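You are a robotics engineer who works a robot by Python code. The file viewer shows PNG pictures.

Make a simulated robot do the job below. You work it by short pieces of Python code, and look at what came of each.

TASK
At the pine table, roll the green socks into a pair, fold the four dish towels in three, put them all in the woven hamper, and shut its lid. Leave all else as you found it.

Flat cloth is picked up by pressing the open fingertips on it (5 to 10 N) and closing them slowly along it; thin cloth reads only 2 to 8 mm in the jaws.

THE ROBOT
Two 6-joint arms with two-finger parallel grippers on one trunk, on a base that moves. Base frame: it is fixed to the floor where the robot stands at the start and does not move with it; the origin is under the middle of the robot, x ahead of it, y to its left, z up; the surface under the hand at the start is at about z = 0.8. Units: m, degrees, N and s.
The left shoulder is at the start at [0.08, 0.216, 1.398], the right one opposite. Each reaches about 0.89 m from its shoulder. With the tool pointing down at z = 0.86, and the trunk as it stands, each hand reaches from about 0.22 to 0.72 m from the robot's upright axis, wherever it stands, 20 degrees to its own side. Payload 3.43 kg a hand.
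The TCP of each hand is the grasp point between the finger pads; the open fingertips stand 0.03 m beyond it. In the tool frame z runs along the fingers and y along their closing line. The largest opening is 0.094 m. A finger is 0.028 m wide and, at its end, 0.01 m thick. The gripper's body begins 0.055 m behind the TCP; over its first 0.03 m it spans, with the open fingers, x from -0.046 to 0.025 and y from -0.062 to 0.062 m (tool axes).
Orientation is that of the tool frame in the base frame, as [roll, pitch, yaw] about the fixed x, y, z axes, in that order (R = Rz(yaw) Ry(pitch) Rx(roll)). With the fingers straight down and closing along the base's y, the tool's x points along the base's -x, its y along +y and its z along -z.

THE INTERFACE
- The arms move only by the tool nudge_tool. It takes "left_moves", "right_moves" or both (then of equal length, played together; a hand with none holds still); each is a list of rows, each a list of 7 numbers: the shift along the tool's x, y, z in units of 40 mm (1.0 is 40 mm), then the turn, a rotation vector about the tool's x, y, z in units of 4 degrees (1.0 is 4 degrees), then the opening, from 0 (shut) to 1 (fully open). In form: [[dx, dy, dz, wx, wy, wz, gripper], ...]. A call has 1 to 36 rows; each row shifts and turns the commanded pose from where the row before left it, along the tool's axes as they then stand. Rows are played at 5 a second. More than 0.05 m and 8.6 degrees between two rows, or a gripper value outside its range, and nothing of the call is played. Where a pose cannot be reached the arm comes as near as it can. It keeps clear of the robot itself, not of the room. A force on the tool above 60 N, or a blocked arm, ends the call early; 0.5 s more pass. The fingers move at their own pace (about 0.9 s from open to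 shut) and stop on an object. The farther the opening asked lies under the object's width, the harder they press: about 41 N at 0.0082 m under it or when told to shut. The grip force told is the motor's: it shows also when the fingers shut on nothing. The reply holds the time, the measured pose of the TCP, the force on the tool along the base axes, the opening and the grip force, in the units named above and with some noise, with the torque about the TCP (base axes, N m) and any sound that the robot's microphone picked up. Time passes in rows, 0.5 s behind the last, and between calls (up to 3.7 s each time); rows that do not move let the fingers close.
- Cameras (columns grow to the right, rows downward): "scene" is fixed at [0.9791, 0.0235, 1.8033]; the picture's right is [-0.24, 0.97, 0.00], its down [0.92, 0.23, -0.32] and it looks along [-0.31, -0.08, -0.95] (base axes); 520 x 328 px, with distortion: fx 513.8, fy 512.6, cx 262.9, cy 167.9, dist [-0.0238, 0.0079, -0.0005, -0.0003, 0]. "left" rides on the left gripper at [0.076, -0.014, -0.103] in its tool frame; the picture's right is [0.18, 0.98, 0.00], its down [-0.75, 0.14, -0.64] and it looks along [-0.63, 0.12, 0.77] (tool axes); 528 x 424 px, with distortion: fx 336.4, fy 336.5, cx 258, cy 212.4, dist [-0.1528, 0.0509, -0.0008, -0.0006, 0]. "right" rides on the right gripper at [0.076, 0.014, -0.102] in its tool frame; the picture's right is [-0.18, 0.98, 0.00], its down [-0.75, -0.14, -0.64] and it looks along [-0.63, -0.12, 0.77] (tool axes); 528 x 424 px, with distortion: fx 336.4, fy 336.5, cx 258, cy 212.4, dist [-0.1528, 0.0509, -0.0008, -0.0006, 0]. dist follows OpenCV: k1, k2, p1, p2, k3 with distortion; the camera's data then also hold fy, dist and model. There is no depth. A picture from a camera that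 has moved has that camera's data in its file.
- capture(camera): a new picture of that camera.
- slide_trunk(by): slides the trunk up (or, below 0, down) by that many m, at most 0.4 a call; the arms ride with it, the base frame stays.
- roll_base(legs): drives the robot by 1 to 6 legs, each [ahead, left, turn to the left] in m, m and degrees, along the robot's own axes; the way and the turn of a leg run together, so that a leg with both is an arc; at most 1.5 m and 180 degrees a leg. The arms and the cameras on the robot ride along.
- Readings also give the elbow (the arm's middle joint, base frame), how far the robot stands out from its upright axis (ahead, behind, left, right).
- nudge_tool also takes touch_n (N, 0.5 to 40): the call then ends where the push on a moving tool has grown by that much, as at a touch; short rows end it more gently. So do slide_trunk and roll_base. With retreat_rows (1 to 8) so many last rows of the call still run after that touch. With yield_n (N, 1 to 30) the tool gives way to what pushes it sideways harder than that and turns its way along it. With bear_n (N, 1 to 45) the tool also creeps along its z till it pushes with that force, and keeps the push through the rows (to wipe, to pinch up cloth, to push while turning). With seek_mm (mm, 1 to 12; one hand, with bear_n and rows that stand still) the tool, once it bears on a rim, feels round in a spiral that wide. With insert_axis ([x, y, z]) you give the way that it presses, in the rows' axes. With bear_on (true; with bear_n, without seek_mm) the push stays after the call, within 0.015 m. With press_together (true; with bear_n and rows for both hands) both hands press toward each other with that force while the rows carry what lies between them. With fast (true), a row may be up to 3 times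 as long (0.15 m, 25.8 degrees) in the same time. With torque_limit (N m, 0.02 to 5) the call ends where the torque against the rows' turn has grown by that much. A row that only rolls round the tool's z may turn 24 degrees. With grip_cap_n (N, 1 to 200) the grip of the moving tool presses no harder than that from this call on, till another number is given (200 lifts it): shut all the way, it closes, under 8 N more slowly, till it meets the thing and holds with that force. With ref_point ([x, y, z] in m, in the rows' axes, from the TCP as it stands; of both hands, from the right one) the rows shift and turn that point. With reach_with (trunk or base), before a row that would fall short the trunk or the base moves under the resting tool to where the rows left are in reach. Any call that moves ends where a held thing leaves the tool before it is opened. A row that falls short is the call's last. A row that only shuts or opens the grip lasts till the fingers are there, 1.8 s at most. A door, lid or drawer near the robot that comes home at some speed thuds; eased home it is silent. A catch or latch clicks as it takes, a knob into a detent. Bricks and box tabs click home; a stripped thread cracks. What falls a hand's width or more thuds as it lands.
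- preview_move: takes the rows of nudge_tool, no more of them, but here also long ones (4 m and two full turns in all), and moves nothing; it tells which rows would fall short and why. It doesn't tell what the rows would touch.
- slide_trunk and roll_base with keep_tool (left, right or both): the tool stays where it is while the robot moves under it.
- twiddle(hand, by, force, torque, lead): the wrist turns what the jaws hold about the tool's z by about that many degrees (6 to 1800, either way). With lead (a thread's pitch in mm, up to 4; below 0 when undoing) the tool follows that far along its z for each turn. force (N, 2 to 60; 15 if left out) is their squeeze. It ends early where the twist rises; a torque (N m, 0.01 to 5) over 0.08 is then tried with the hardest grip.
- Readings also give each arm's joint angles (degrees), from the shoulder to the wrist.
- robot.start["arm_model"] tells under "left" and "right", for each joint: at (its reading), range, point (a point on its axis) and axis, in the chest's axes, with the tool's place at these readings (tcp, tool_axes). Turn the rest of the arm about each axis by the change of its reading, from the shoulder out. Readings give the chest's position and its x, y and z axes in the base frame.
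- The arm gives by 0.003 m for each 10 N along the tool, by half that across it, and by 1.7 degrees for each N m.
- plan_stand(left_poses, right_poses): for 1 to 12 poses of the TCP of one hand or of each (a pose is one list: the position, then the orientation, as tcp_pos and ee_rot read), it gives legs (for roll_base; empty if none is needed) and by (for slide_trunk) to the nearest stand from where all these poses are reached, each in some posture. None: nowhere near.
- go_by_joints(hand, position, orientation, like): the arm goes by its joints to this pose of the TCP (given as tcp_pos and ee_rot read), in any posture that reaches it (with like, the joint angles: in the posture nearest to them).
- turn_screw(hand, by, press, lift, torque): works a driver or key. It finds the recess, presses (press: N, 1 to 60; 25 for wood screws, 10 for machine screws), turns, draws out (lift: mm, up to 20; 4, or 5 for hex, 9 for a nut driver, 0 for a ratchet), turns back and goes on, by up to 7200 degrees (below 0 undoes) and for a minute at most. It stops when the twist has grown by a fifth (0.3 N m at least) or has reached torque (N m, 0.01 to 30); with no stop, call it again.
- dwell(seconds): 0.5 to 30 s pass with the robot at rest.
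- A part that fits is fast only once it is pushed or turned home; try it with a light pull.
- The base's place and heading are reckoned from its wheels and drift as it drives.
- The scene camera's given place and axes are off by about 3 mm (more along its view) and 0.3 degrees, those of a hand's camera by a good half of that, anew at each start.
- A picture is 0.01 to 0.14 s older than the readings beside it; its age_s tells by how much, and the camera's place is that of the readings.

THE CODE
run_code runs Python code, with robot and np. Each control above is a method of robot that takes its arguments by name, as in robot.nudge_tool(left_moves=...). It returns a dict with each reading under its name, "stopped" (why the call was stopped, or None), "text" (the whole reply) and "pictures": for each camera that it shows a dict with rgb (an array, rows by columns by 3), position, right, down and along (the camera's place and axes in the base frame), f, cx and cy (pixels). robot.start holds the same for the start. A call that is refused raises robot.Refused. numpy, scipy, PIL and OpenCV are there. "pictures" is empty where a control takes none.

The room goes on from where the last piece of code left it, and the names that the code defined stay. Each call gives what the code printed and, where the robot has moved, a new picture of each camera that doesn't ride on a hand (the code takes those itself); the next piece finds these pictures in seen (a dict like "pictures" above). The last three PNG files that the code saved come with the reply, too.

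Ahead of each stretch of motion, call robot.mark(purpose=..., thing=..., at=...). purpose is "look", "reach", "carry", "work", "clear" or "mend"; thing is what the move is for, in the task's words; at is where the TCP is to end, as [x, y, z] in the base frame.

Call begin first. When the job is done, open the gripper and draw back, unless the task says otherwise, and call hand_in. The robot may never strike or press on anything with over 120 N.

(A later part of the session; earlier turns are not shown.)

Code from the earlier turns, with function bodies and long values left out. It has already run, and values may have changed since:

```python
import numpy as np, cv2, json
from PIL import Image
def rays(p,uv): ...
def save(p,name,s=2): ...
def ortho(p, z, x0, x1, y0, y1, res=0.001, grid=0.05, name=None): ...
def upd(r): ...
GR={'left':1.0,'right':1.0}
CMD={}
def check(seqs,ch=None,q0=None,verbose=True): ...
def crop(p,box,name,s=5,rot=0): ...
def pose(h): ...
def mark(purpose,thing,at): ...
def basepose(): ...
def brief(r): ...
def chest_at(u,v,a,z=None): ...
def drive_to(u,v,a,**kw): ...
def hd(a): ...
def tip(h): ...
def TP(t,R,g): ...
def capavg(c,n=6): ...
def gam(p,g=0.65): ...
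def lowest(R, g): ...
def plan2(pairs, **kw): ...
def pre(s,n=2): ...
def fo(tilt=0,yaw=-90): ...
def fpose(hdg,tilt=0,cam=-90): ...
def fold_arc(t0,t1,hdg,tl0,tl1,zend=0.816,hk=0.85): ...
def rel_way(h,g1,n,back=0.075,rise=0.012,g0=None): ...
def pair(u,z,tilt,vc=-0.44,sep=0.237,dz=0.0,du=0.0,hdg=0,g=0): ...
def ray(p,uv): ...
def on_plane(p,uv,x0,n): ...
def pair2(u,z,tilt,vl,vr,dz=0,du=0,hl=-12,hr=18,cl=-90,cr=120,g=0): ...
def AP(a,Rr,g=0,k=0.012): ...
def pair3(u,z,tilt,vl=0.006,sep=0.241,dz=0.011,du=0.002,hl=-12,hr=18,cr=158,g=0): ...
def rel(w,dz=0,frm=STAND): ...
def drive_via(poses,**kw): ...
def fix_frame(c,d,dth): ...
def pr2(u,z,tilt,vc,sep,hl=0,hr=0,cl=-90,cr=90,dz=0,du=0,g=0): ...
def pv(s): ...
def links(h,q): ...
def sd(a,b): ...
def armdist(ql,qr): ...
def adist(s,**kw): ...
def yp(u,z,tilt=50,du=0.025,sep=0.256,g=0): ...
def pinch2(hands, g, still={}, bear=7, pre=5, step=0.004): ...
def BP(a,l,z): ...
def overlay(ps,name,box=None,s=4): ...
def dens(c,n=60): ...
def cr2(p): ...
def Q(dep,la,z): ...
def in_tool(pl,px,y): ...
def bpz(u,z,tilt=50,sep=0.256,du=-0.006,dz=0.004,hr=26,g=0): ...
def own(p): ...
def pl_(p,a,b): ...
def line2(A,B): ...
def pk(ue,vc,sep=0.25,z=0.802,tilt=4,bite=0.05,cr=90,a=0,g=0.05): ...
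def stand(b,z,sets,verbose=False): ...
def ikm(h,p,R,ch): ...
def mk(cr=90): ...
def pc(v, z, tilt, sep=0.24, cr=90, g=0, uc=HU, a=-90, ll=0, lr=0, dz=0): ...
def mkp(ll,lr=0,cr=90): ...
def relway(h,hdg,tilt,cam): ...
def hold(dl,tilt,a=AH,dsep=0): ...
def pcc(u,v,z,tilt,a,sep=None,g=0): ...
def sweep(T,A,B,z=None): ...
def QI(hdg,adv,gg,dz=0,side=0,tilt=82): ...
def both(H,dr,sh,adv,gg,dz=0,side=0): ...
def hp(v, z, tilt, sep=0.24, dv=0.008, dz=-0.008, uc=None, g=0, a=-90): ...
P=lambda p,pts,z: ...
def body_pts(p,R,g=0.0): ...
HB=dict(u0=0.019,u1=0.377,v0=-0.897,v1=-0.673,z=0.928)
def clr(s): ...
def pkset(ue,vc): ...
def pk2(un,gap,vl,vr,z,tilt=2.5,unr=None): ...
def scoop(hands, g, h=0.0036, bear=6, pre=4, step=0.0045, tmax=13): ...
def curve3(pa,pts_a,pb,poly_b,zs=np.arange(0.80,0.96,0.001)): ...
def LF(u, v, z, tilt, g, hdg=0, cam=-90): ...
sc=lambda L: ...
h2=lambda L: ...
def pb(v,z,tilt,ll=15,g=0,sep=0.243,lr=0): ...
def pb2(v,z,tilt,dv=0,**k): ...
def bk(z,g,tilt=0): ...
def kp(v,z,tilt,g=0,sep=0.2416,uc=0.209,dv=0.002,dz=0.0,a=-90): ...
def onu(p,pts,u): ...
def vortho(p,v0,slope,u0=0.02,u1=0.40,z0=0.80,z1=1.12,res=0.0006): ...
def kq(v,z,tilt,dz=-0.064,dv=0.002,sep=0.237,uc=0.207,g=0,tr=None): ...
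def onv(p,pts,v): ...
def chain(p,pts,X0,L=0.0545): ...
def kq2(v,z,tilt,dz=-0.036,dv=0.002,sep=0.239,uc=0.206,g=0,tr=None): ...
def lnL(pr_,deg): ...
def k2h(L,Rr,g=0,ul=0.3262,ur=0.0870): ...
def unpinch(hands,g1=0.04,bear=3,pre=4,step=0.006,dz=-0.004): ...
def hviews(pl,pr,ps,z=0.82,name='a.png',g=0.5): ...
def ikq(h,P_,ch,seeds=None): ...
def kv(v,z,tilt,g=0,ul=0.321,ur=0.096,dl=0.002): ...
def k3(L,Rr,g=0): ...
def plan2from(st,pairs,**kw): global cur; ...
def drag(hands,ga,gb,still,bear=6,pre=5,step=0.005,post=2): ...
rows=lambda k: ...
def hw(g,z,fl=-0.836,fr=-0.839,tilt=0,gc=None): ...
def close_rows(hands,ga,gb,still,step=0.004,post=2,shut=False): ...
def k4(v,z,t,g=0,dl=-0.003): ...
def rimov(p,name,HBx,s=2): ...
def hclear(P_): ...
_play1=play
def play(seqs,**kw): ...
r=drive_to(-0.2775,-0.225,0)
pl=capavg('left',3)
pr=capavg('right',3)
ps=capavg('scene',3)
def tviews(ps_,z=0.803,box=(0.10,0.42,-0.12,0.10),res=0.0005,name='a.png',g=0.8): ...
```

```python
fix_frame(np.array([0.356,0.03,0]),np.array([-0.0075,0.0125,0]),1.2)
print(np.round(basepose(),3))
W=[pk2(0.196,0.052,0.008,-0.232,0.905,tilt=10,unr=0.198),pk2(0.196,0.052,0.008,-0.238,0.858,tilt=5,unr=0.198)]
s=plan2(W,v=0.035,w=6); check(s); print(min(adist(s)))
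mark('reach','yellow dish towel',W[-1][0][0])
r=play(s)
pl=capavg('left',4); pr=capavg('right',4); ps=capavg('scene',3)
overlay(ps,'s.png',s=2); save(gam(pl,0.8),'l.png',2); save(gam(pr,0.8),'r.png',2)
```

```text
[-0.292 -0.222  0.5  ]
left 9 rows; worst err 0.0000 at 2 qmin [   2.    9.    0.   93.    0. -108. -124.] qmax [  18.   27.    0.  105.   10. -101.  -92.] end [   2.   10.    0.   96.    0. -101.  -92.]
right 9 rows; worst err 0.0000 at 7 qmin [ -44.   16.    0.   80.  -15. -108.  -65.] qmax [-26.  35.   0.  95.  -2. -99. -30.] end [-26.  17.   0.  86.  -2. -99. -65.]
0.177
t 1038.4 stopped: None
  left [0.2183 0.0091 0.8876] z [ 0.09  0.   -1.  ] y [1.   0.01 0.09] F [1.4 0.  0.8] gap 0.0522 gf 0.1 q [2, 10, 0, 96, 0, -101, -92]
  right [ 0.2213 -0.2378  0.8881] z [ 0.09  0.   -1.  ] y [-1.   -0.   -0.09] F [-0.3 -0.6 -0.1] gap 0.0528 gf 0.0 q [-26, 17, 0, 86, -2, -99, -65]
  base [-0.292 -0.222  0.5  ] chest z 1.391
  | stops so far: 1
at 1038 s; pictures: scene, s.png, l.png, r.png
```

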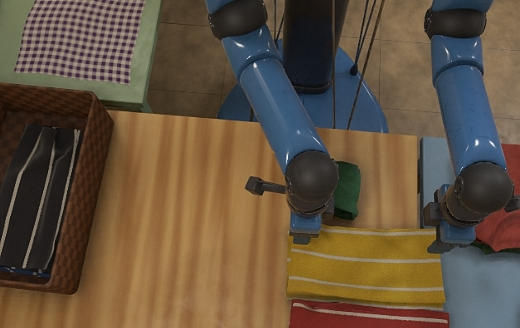

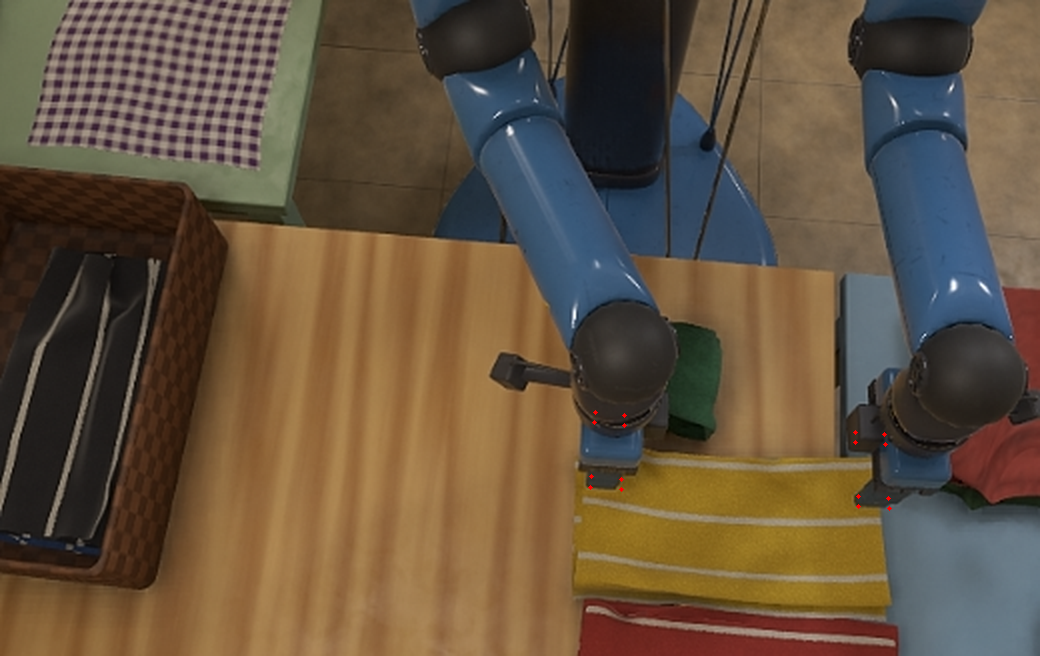

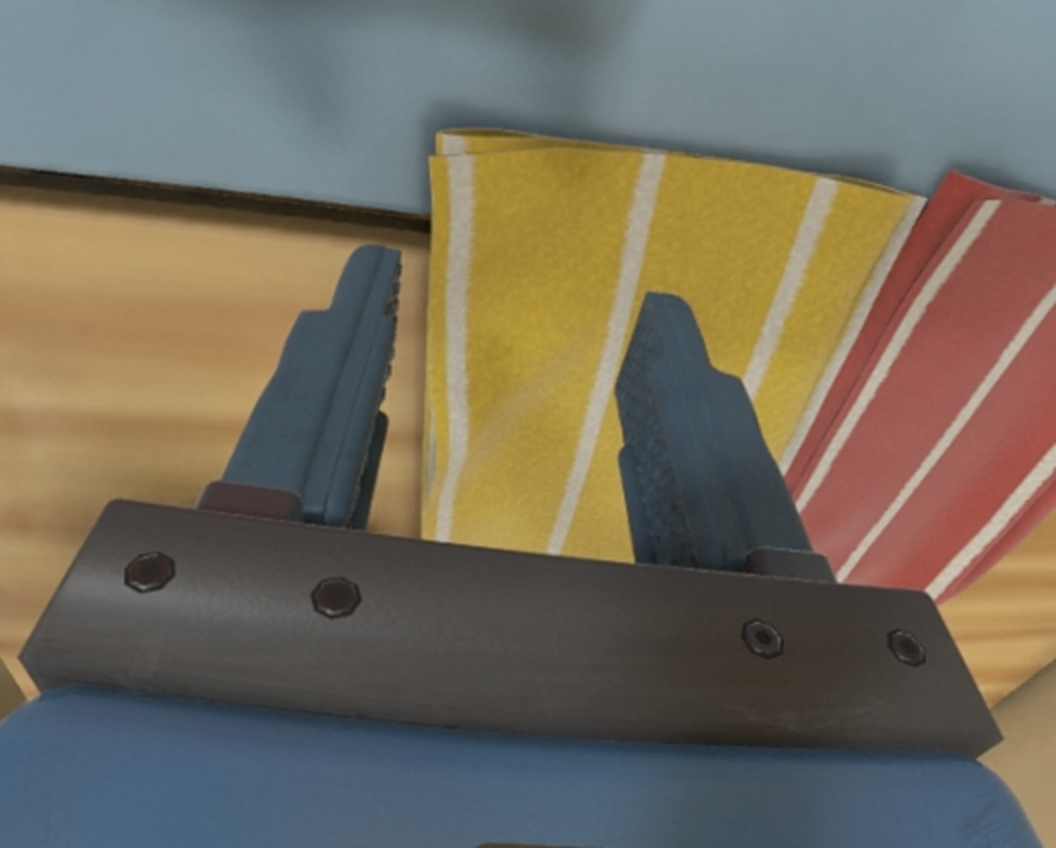

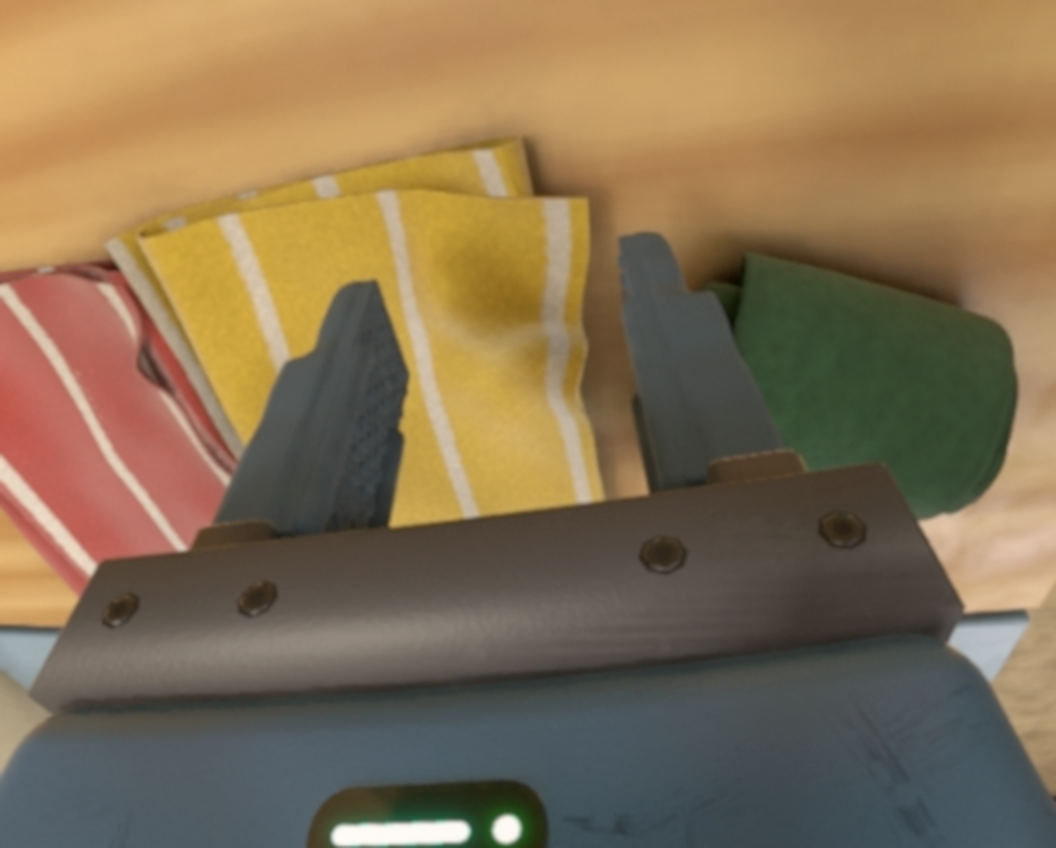

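```python
for z in (0.802,0.812):
    print(z,'L',P(pl,[(437,132),(429,157),(430,220),(428,300),(425,450),(922,198),(200,192),(200,212)],z))
    print(z,'R',P(pr,[(523,140),(533,195),(588,199),(585,290),(587,345),(582,385),(604,497),(107,243),(748,255),(708,288)],z))
crop(gam(pl,0.8),(190,50,340,150),'l.png',7); crop(gam(pr,0.8),(170,55,320,155),'r.png',7)
tviews([pl,pr],z=0.806,box=(0.15,0.37,-0.29,0.05),res=0.0005)
```

```text
0.802 L [array([0.2  , 0.029, 0.802]), array([0.199, 0.022, 0.802]), array([0.202, 0.004, 0.802]), array([ 0.204, -0.023,  0.802]), array([ 0.211, -0.087,  0.802]), array([0.354, 0.039, 0.802]), array([0.136, 0.004, 0.802]), array([ 0.136, -0.003,  0.802])]
0.802 R [array([ 0.223, -0.259,  0.802]), array([ 0.223, -0.243,  0.802]), array([ 0.207, -0.239,  0.802]), array([ 0.212, -0.21 ,  0.802]), array([ 0.214, -0.189,  0.802]), array([ 0.217, -0.173,  0.802]), array([ 0.215, -0.115,  0.802]), array([ 0.366, -0.25 ,  0.802]), array([ 0.162, -0.216,  0.802]), array([ 0.174, -0.206,  0.802])]
0.812 L [array([0.2  , 0.032, 0.812]), array([0.199, 0.026, 0.812]), array([0.201, 0.008, 0.812]), array([ 0.204, -0.017,  0.812]), array([ 0.21 , -0.078,  0.812]), array([0.345, 0.041, 0.812]), array([0.139, 0.008, 0.812]), array([0.139, 0.002, 0.812])]
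0.812 R [array([ 0.222, -0.262,  0.812]), array([ 0.222, -0.246,  0.812]), array([ 0.207, -0.243,  0.812]), array([ 0.211, -0.215,  0.812]), array([ 0.213, -0.196,  0.812]), array([ 0.216, -0.18 ,  0.812]), array([ 0.214, -0.126,  0.812]), array([ 0.357, -0.254,  0.812]), array([ 0.164, -0.221,  0.812]), array([ 0.175, -0.212,  0.812])]
at 1038 s; pictures: r.png, t.png, a.png
```

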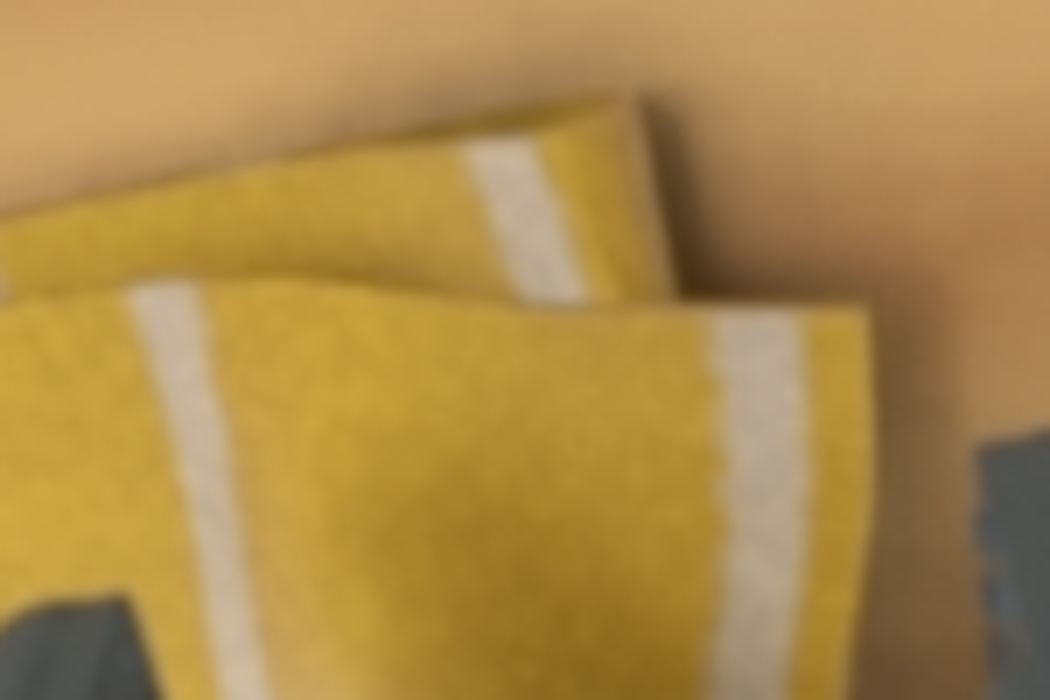

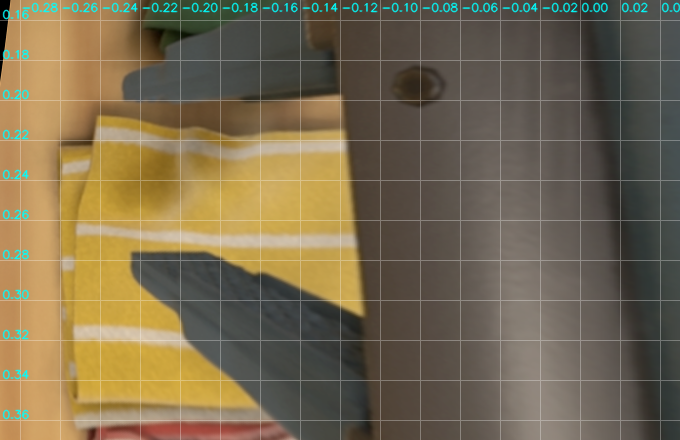

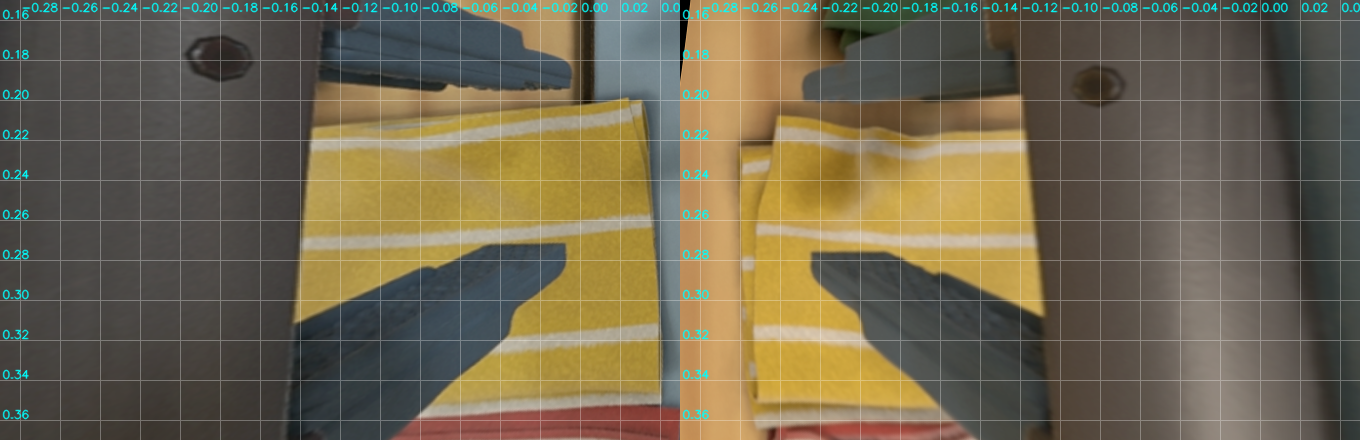

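```python
g0=0.038
def yp(z,un=0.1955,unr=0.2035,g=g0,tilt=4.8,vl=-0.018,vr=-0.227): return pk2(un,g,vl,vr,z,tilt=tilt,unr=unr)
W=[yp(0.83),yp(0.8065)]
s=plan2(W,v=0.016,w=4,rnd=0.8); check(s); print(min(adist(s)))
mark('reach','yellow dish towel',W[-1][0][0])
r=play(s); print(tip('left'),tip('right'))
r=drag(['left','right'],g0,0.020,{'left':1,'right':-1},bear=5,pre=5,step=0.003,post=1)
print(tip('left'),tip('right'))
pl=capavg('left',4); pr=capavg('right',4)
crop(gam(pl,0.8),(170,50,370,220),'l.png',5); crop(gam(pr,0.8),(150,50,350,220),'r.png',5)
```

```text
left 5 rows; worst err 0.0000 at 3 qmin [  -2.    8.    0.   89.   -0. -100.  -91.] qmax [  1.   9.   0.  96.   0. -92. -86.] end [ -2.   8.   0.  89.  -0. -92. -86.]
right 5 rows; worst err 0.0000 at 3 qmin [-27.  17.   0.  76.  -2. -97. -65.] qmax [-26.  18.   0.  85.  -2. -89. -65.] end [-27.  18.   0.  76.  -2. -89. -65.]
0.209
t 1040.0 stopped: None
  left [ 0.2121 -0.0181  0.8366] z [ 0.08  0.   -1.  ] y [1.   0.04 0.08] F [-0.2 -1.5  2.6] gap 0.0383 gf 0.1 q [-2, 8, 0, 89, 0, -93, -86]
  right [ 0.2194 -0.2267  0.8359] z [ 0.09 -0.   -1.  ] y [-1.   -0.04 -0.09] F [ 0.2 -1.5  1. ] gap 0.0357 gf 0.1 q [-27, 17, 0, 76, -2, -89, -65]
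  base [-0.292 -0.222  0.5  ] chest z 1.391
  | stops so far: 1
[ 0.2145 -0.018   0.8067] [ 0.222  -0.2267  0.806 ]
t 1042.6 stopped: None
  left [ 0.2212 -0.018   0.8322] z [ 0.09  0.   -1.  ] y [1.   0.04 0.09] F [-2.1 -1.2  5.9] gap 0.0191 gf 0.1 q [-2, 10, 0, 86, 0, -91, -86]
  right [ 0.228  -0.2261  0.832 ] z [ 0.09 -0.   -1.  ] y [-1.   -0.04 -0.09] F [-2.2 -0.7  3.2] gap 0.0197 gf 0.0 q [-27, 19, 0, 73, -2, -88, -66]
  base [-0.292 -0.222  0.5  ] chest z 1.3912
  | stops so far: 1
[ 0.2238 -0.0179  0.8023] [ 0.2307 -0.2262  0.8021]
at 1043 s; pictures: scene, l.png, r.png
```

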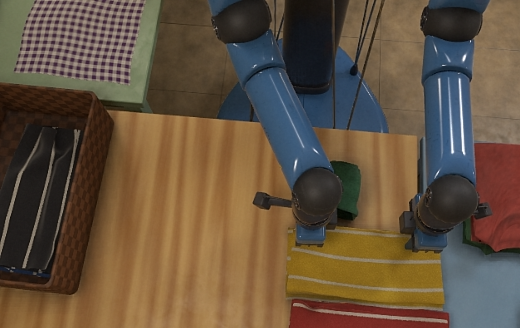

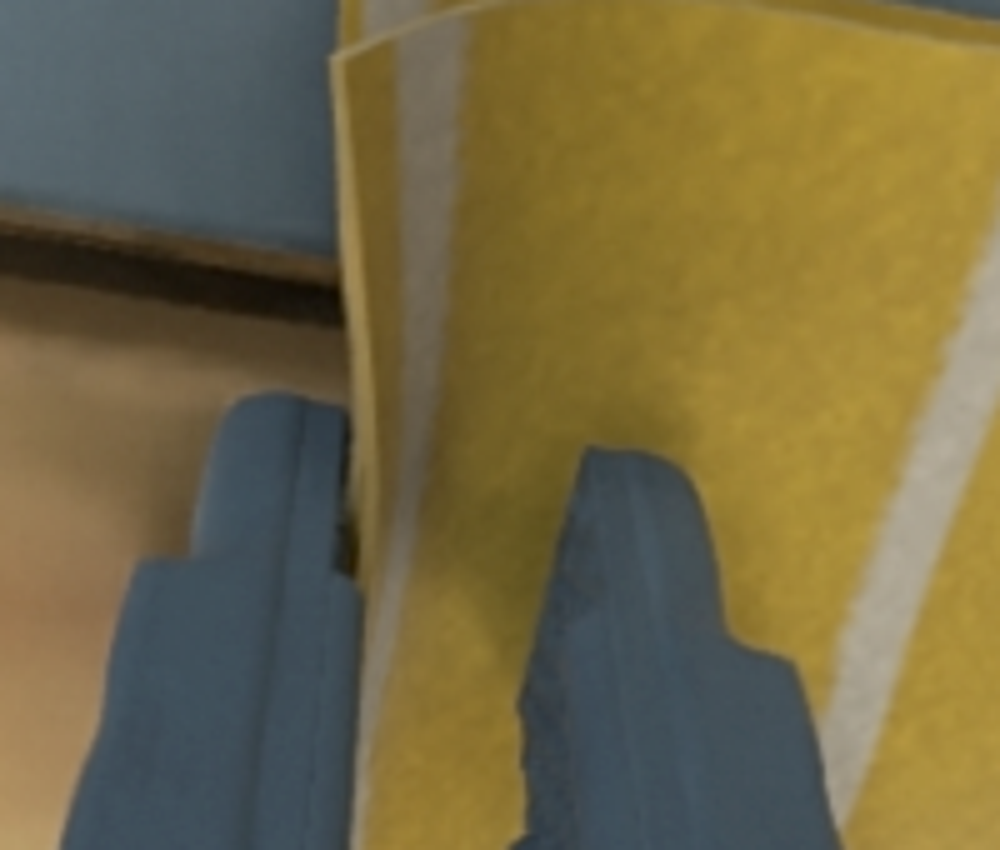

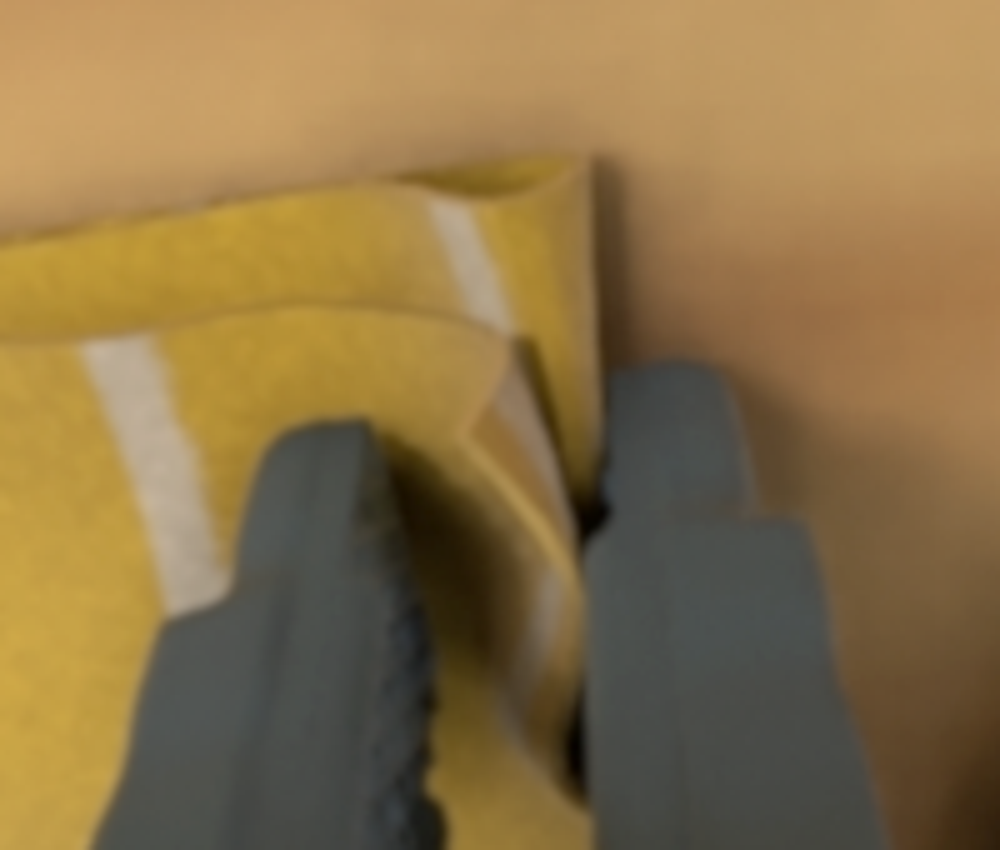

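```python
r=pinch2(['left','right'],0.020,still={'left':1,'right':-1},bear=5,pre=1,step=0.003)
print(tip('left'),tip('right'))
pl=capavg('left',4); pr=capavg('right',4)
crop(gam(pl,0.8),(170,20,370,220),'l.png',5); crop(gam(pr,0.8),(150,20,350,220),'r.png',5)
```

```text
t 1044.5 stopped: None
  left [ 0.2289 -0.0176  0.8328] z [ 0.08 -0.   -1.  ] y [1.   0.04 0.08] F [-1.4 -2.3  4. ] gap 0.0038 gf 5.8 q [-2, 11, 0, 84, 0, -91, -87]
  right [ 0.2364 -0.226   0.8324] z [ 0.08  0.   -1.  ] y [-1.   -0.04 -0.08] F [-3.4  0.5  5.5] gap 0.0064 gf 16.0 q [-26, 20, 0, 71, -2, -87, -66]
  base [-0.292 -0.222  0.5  ] chest z 1.391
  | stops so far: 1
[ 0.2313 -0.0176  0.8029] [ 0.2389 -0.2259  0.8025]
at 1045 s; pictures: scene, l.png, r.png
```

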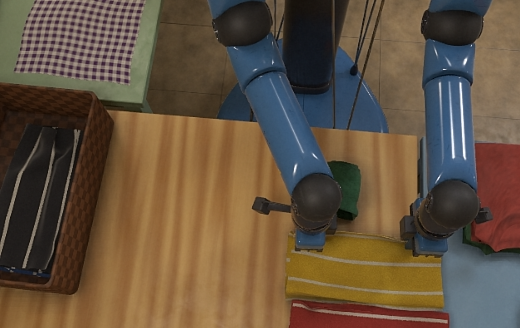

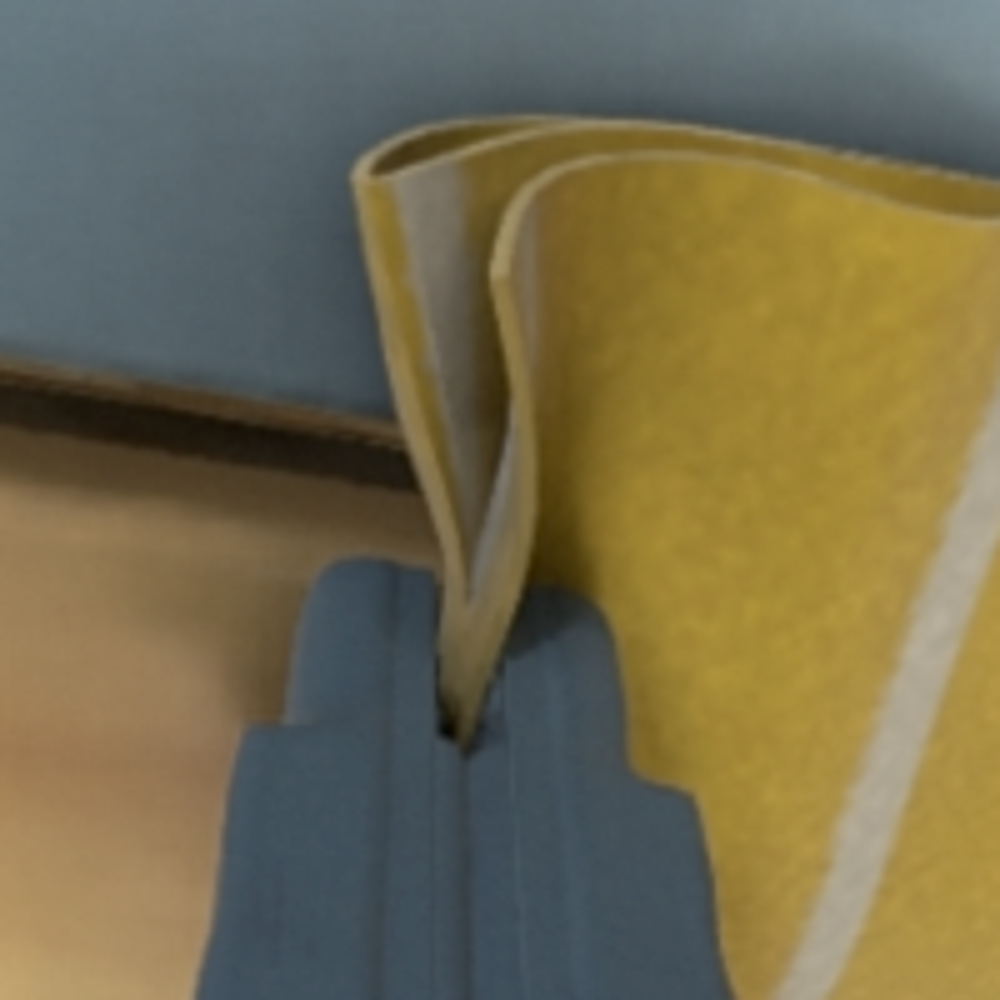

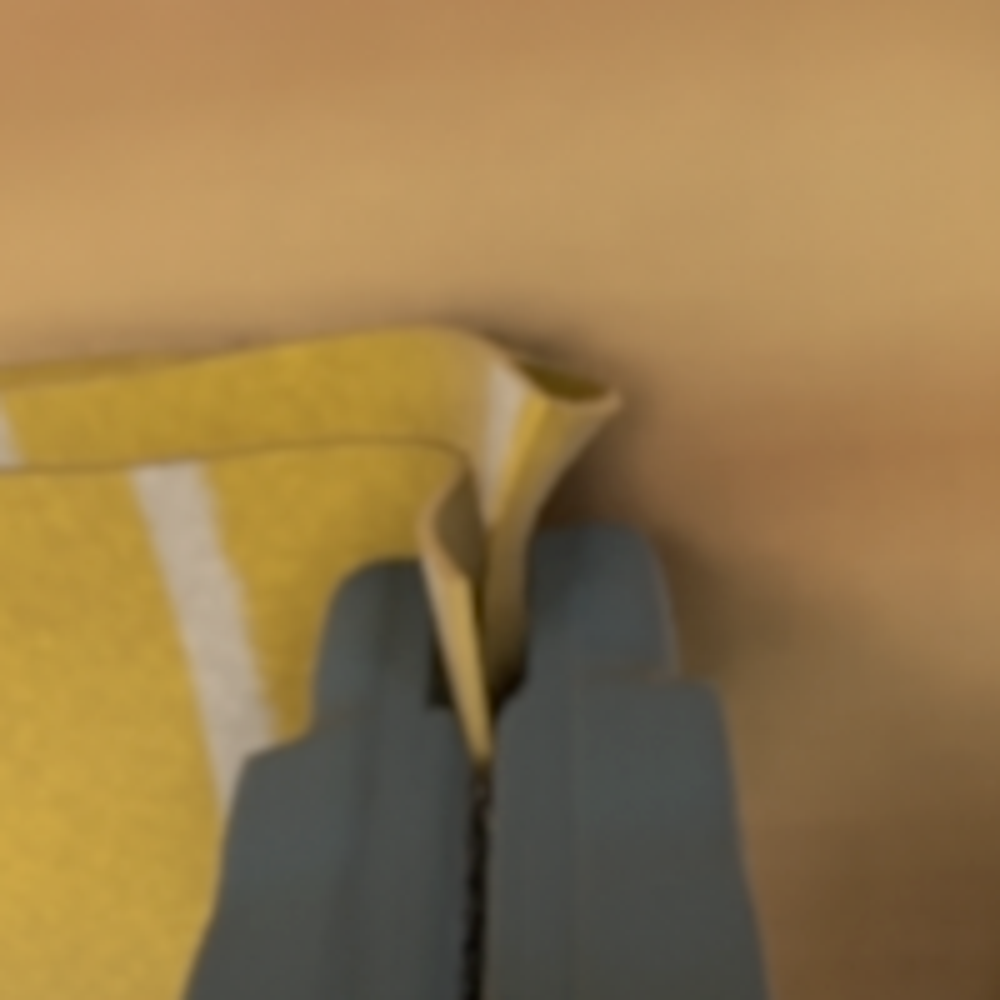

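```python
def tool_pt(p,h,px,x=0.014):
    pp,Rm=pose(h); d=Rm.T@rays(p,[px])[0]; o=Rm.T@(np.array(p['position'])-pp); X=o+d*(x-o[0])/d[0]; return X.round(4)
cr=lambda x,y,ox,oy:(ox+x/5,oy+y/5)
for nm,xy in [('far tip',(400,562)),('near tip',(560,528)),('notch',(440,710)),('notch2',(510,700)),('hem top',(483,770)),('crease',(500,680)),('step',(700,680))]:
    print('R',nm,tool_pt(pr,'right',cr(*xy,150,20)))
for nm,xy in [('near tip',(400,560)),('notch',(445,738)),('hem top',(466,750)),('crease',(450,700))]:
    print('L',nm,tool_pt(pl,'left',cr(*xy,170,20)))
pr=capavg('right',12); crop(gam(pr,0.6),(215,100,285,200),'r.png',12)
```

```text
R far tip [ 0.014  -0.0096  0.0297]
R near tip [0.014  0.0044 0.031 ]
R notch [ 0.014  -0.0048  0.0039]
R notch2 [0.014  0.0004 0.0037]
R hem top [ 0.014  -0.0014 -0.0051]
R crease [ 0.014  -0.0004  0.0068]
R step [0.014  0.0143 0.0023]
L near tip [ 0.014  -0.006   0.0239]
L notch [ 0.014  -0.0023 -0.0025]
L hem top [ 0.014  -0.0009 -0.0036]
L crease [ 0.014  -0.002   0.0028]
at 1045 s; pictures: r.png
```

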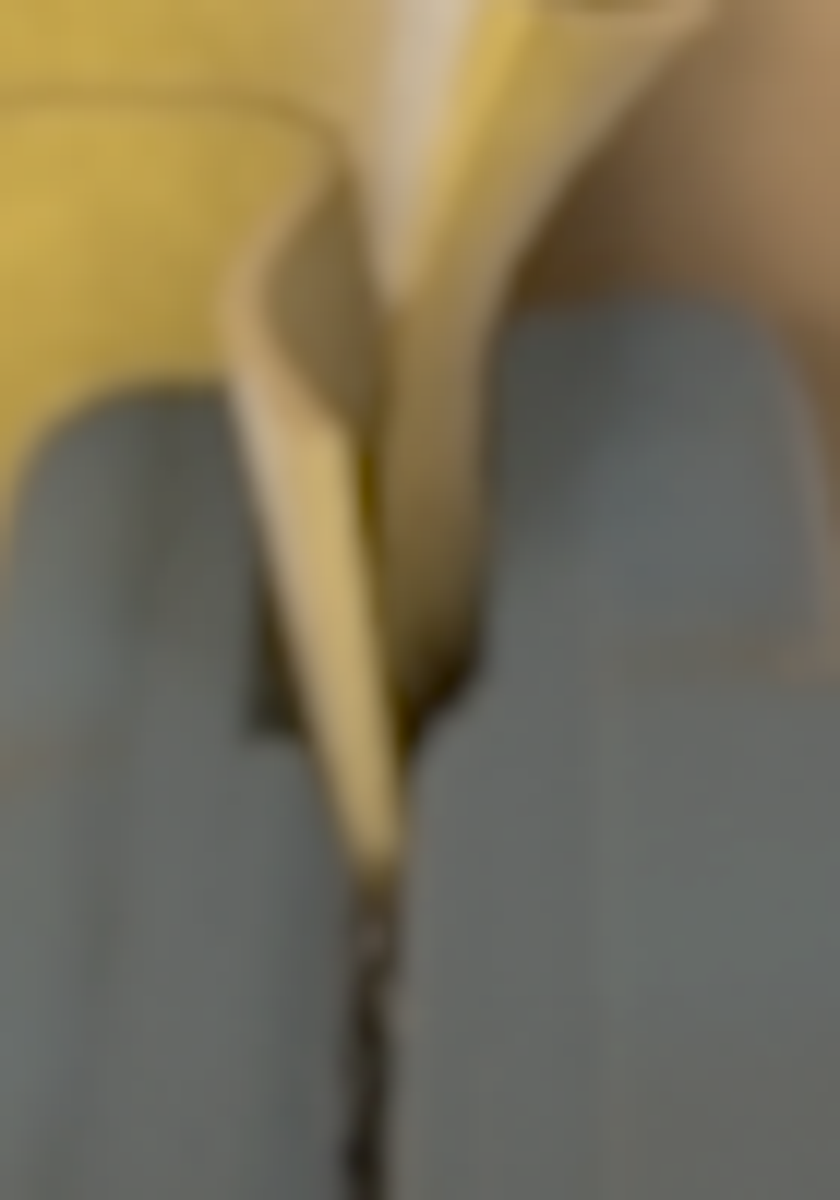

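```python
g=0.012/0.094
rows=[[0,0,-0.02,0,0,0,g]]+[[0,0,0,0,0,0,g]]*3+[[0,0,-0.125,0,0,0,g]]*2+[[0,0,0,0,0,0,0]]*4
r=upd(robot.nudge_tool(right_moves=rows)); GR['right']=0; CMD.clear(); brief(r); print(tip('right'))
pr=capavg('right',6); crop(gam(pr,0.8),(150,20,350,220),'r.png',5)
```

```text
t 1049.4 stopped: None
  left [ 0.2295 -0.0176  0.8328] z [ 0.08 -0.   -1.  ] y [1.   0.04 0.08] F [-1.5 -2.1  4.6] gap 0.0038 gf 6.0 q [-2, 11, 0, 84, 0, -91, -87]
  right [ 0.2364 -0.2263  0.8409] z [ 0.09  0.   -1.  ] y [-1.   -0.04 -0.09] F [-2.2 -1.2 -0.9] gap 0.0029 gf 41.2 q [-26, 20, 0, 73, -2, -89, -66]
  base [-0.292 -0.222  0.5  ] chest z 1.391
  | stops so far: 1
[ 0.2391 -0.2262  0.811 ]
at 1049 s; pictures: scene, r.png
```

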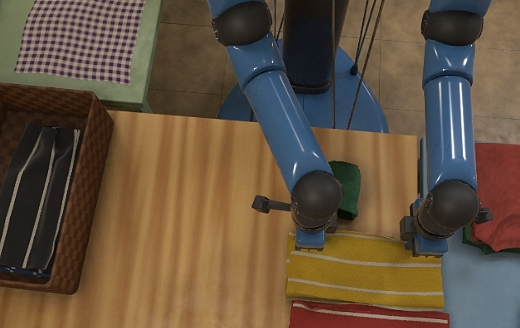

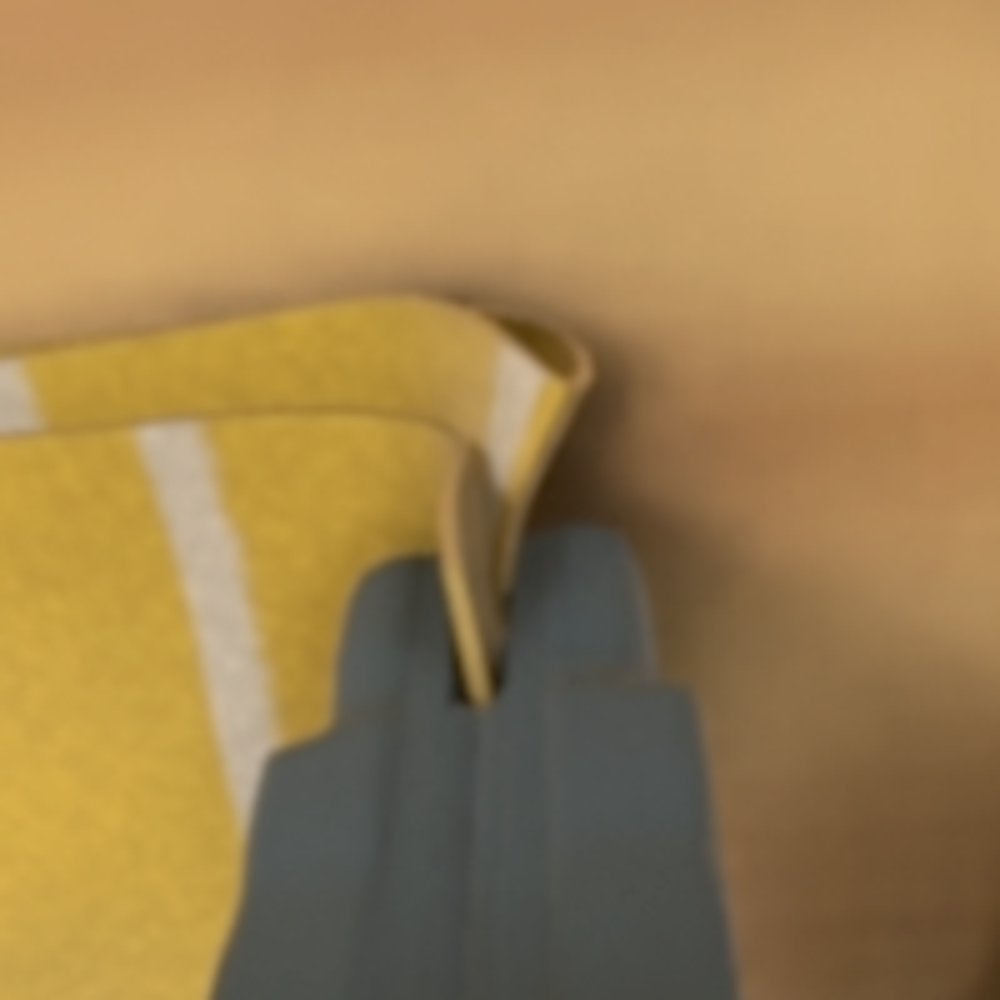

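```python
tl,tr=tip('left'),tip('right'); SEP=float(np.linalg.norm((tl-tr)[:2])); print(SEP)
def ypp(u,v,z,tilt,a,sep=0.208,dz=0.004,g=0):
    c=np.array([u,v,z]); e=hd(a+90)
    return TP(c+e*sep/2,fpose(a,tilt,-90),g),TP(c-e*sep/2+[0,0,dz],fpose(a,tilt,90),g)
W=[ypp(0.240,-0.122,0.84,7,2),ypp(0.262,-0.122,0.895,13,2),ypp(0.285,-0.122,0.955,20,1)]
s=pre(plan2(W,v=0.022,w=4),1); check(s); print(min(adist(s)))
mark('carry','yellow dish towel',W[-1][0][0])
r=play(s)
pl=capavg('left',4); pr=capavg('right',4); ps=capavg('scene',3)
save(gam(pl,0.8),'l.png',2); save(gam(pr,0.8),'r.png',2); crop(gam(ps,0.8),(250,150,500,328),'s.png',4)
```

```text
0.20868346100117208
left 10 rows; worst err 0.0000 at 3 qmin [  -2.   11.    0.   84.   -1. -100.  -88.] qmax [ -2.  14.   0. 106.  -0. -91. -87.] end [  -2.   14.    0.  106.   -1. -100.  -88.]
right 10 rows; worst err 0.0000 at 3 qmin [-27.  20.   0.  73.  -9. -99. -67.] qmax [-26.  22.   0.  95.  -2. -89. -66.] end [-27.  22.   0.  95.  -9. -99. -67.]
0.208
t 1052.5 stopped: None
  left [ 0.2724 -0.0184  0.981 ] z [ 0.34  0.01 -0.94] y [0.94 0.02 0.34] F [ 1.7 -1.7 -1.8] gap 0.0029 gf 40.9 q [-2, 14, 0, 106, -1, -100, -88]
  right [ 0.2775 -0.2258  0.9871] z [ 0.34  0.   -0.94] y [-0.94 -0.01 -0.34] F [ 0.3 -0.9 -2.7] gap 0.0029 gf 41.1 q [-27, 22, 0, 95, -9, -99, -66]
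  base [-0.292 -0.222  0.5  ] chest z 1.391
  | stops so far: 1
at 1054 s; pictures: scene, l.png, r.png, s.png
```

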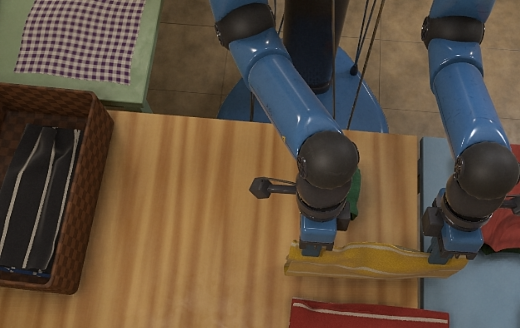

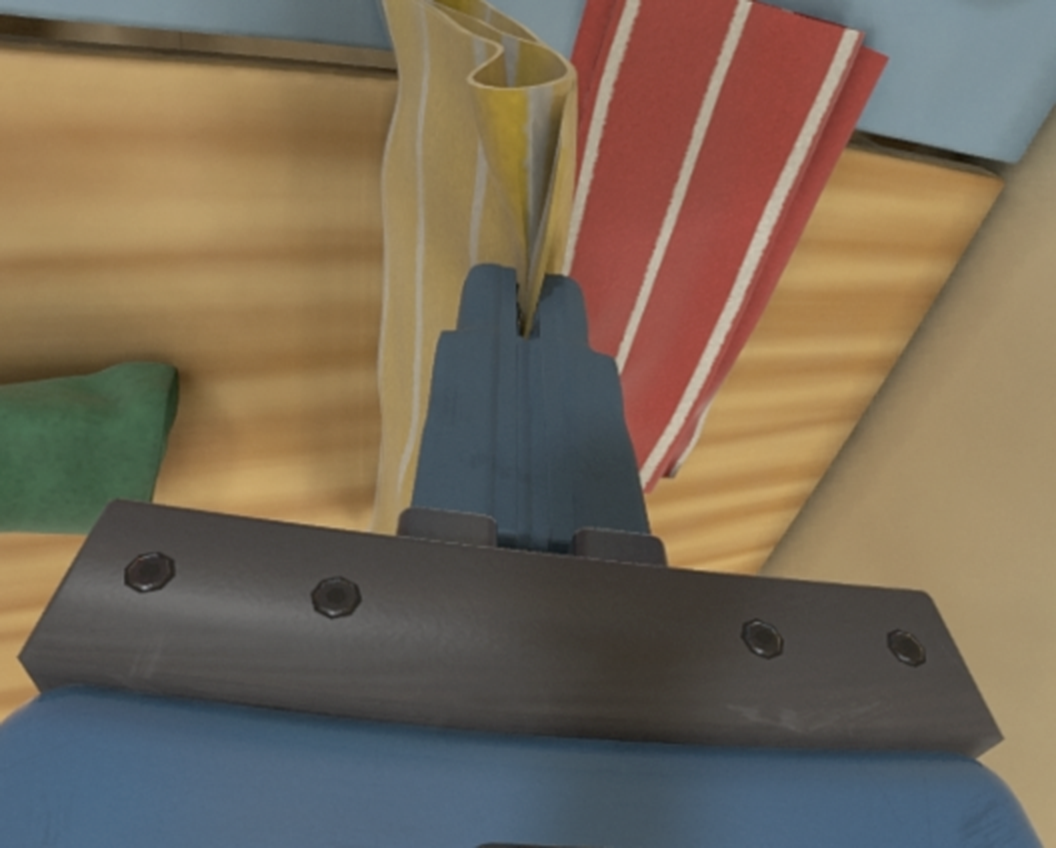

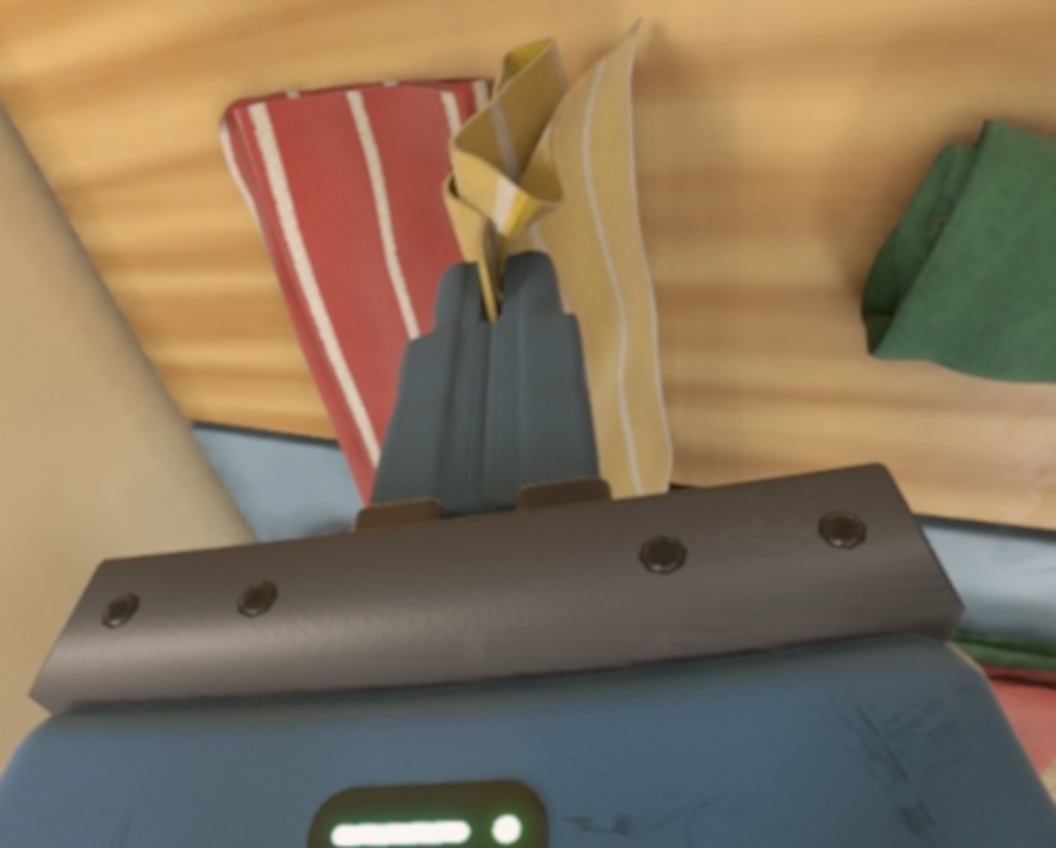

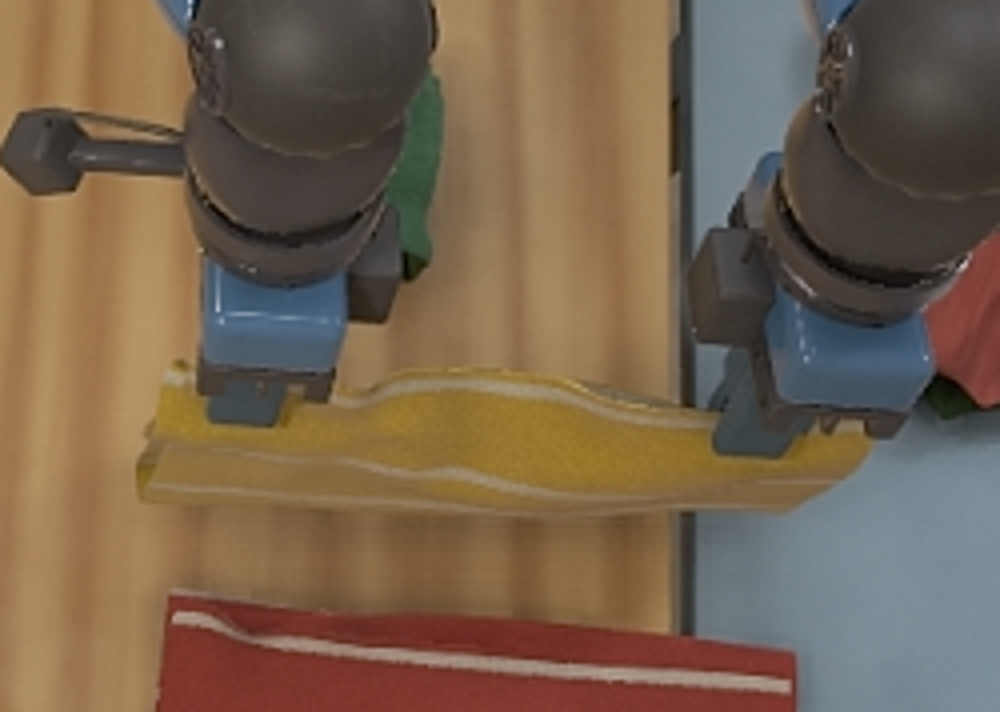

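```python
HA=-91.5; HUC=0.205
def yh(v,z,tilt,g=0,uc=None,a=None,sep=0.208,dz=0.003): return ypp(HUC if uc is None else uc,v,z,tilt,HA if a is None else a,sep=sep,dz=dz,g=g/0.094)
path=[yh(-0.725,1.08,46),yh(-0.715,0.965,30),yh(-0.76,0.935,24),yh(-0.795,0.90,20),yh(-0.82,0.868,16),yh(-0.83,0.84,14),yh(-0.858,0.836,18,0.014),yh(-0.858,0.87,20,0.014)]
print([ (round(hclear(body_pts(*L[:2],L[2]*0.094)),3),round(hclear(body_pts(*Rr[:2],Rr[2]*0.094)),3)) for L,Rr in path])
def stand2(bb,z,path):
    ch=chest_at(*bb,z); out=[]
    for L,Rr in path:
        ql,el=ikq('left',L,ch); qr,er=ikq('right',Rr,ch)
        out.append((int(ql[3]),int(ql[5]),int(qr[3]),int(qr[5]),round(max(el,er),3),round(float(armdist(ql,qr)[0]),3)))
    return out
for bb,z in [((-0.238,-0.331,-57),1.39),((-0.238,-0.331,-62),1.39),((-0.237,-0.330,-66),1.39)]:
    print(bb,z); print(*stand2(bb,z,path),sep='\n')
```

```text
[(0.153, 0.156), (0.052, 0.054), (0.057, 0.064), (0.056, 0.063), (0.045, 0.048), (0.025, 0.026), (0.007, 0.008), (0.008, 0.008)]
(-0.238, -0.331, -57) 1.39
(109, -96, 97, -112, np.float64(0.0), 0.16)
(96, -94, 90, -107, np.float64(0.0), 0.152)
(82, -90, 84, -102, np.float64(0.0), 0.159)
(67, -83, 76, -95, np.float64(0.0), 0.164)
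(49, -76, 66, -90, np.float64(0.0), 0.169)
(31, -67, 58, -84, np.float64(0.0), 0.175)
(12, -52, 54, -80, np.float64(0.003), 0.18)
(37, -67, 62, -85, np.float64(0.0), 0.173)
(-0.238, -0.331, -62) 1.39
(112, -97, 93, -110, np.float64(0.0), 0.159)
(100, -96, 85, -105, np.float64(0.0), 0.15)
(87, -92, 79, -99, np.float64(0.0), 0.157)
(72, -86, 70, -93, np.float64(0.0), 0.162)
(57, -79, 59, -87, np.float64(0.0), 0.167)
(44, -72, 50, -81, np.float64(0.0), 0.171)
(34, -64, 45, -76, np.float64(0.0), 0.174)
(48, -72, 55, -82, np.float64(0.0), 0.17)
(-0.237, -0.33, -66) 1.39
(115, -99, 90, -108, np.float64(0.0), 0.158)
(103, -97, 82, -103, np.float64(0.0), 0.148)
(90, -93, 75, -98, np.float64(0.0), 0.156)
(76, -87, 65, -91, np.float64(0.0), 0.161)
(62, -82, 54, -84, np.float64(0.0), 0.166)
(50, -76, 43, -77, np.float64(0.0), 0.169)
(43, -68, 36, -72, np.float64(0.0), 0.171)
(54, -75, 48, -79, np.float64(0.0), 0.169)
at 1054 s; pictures: none, as the robot has not moved
```

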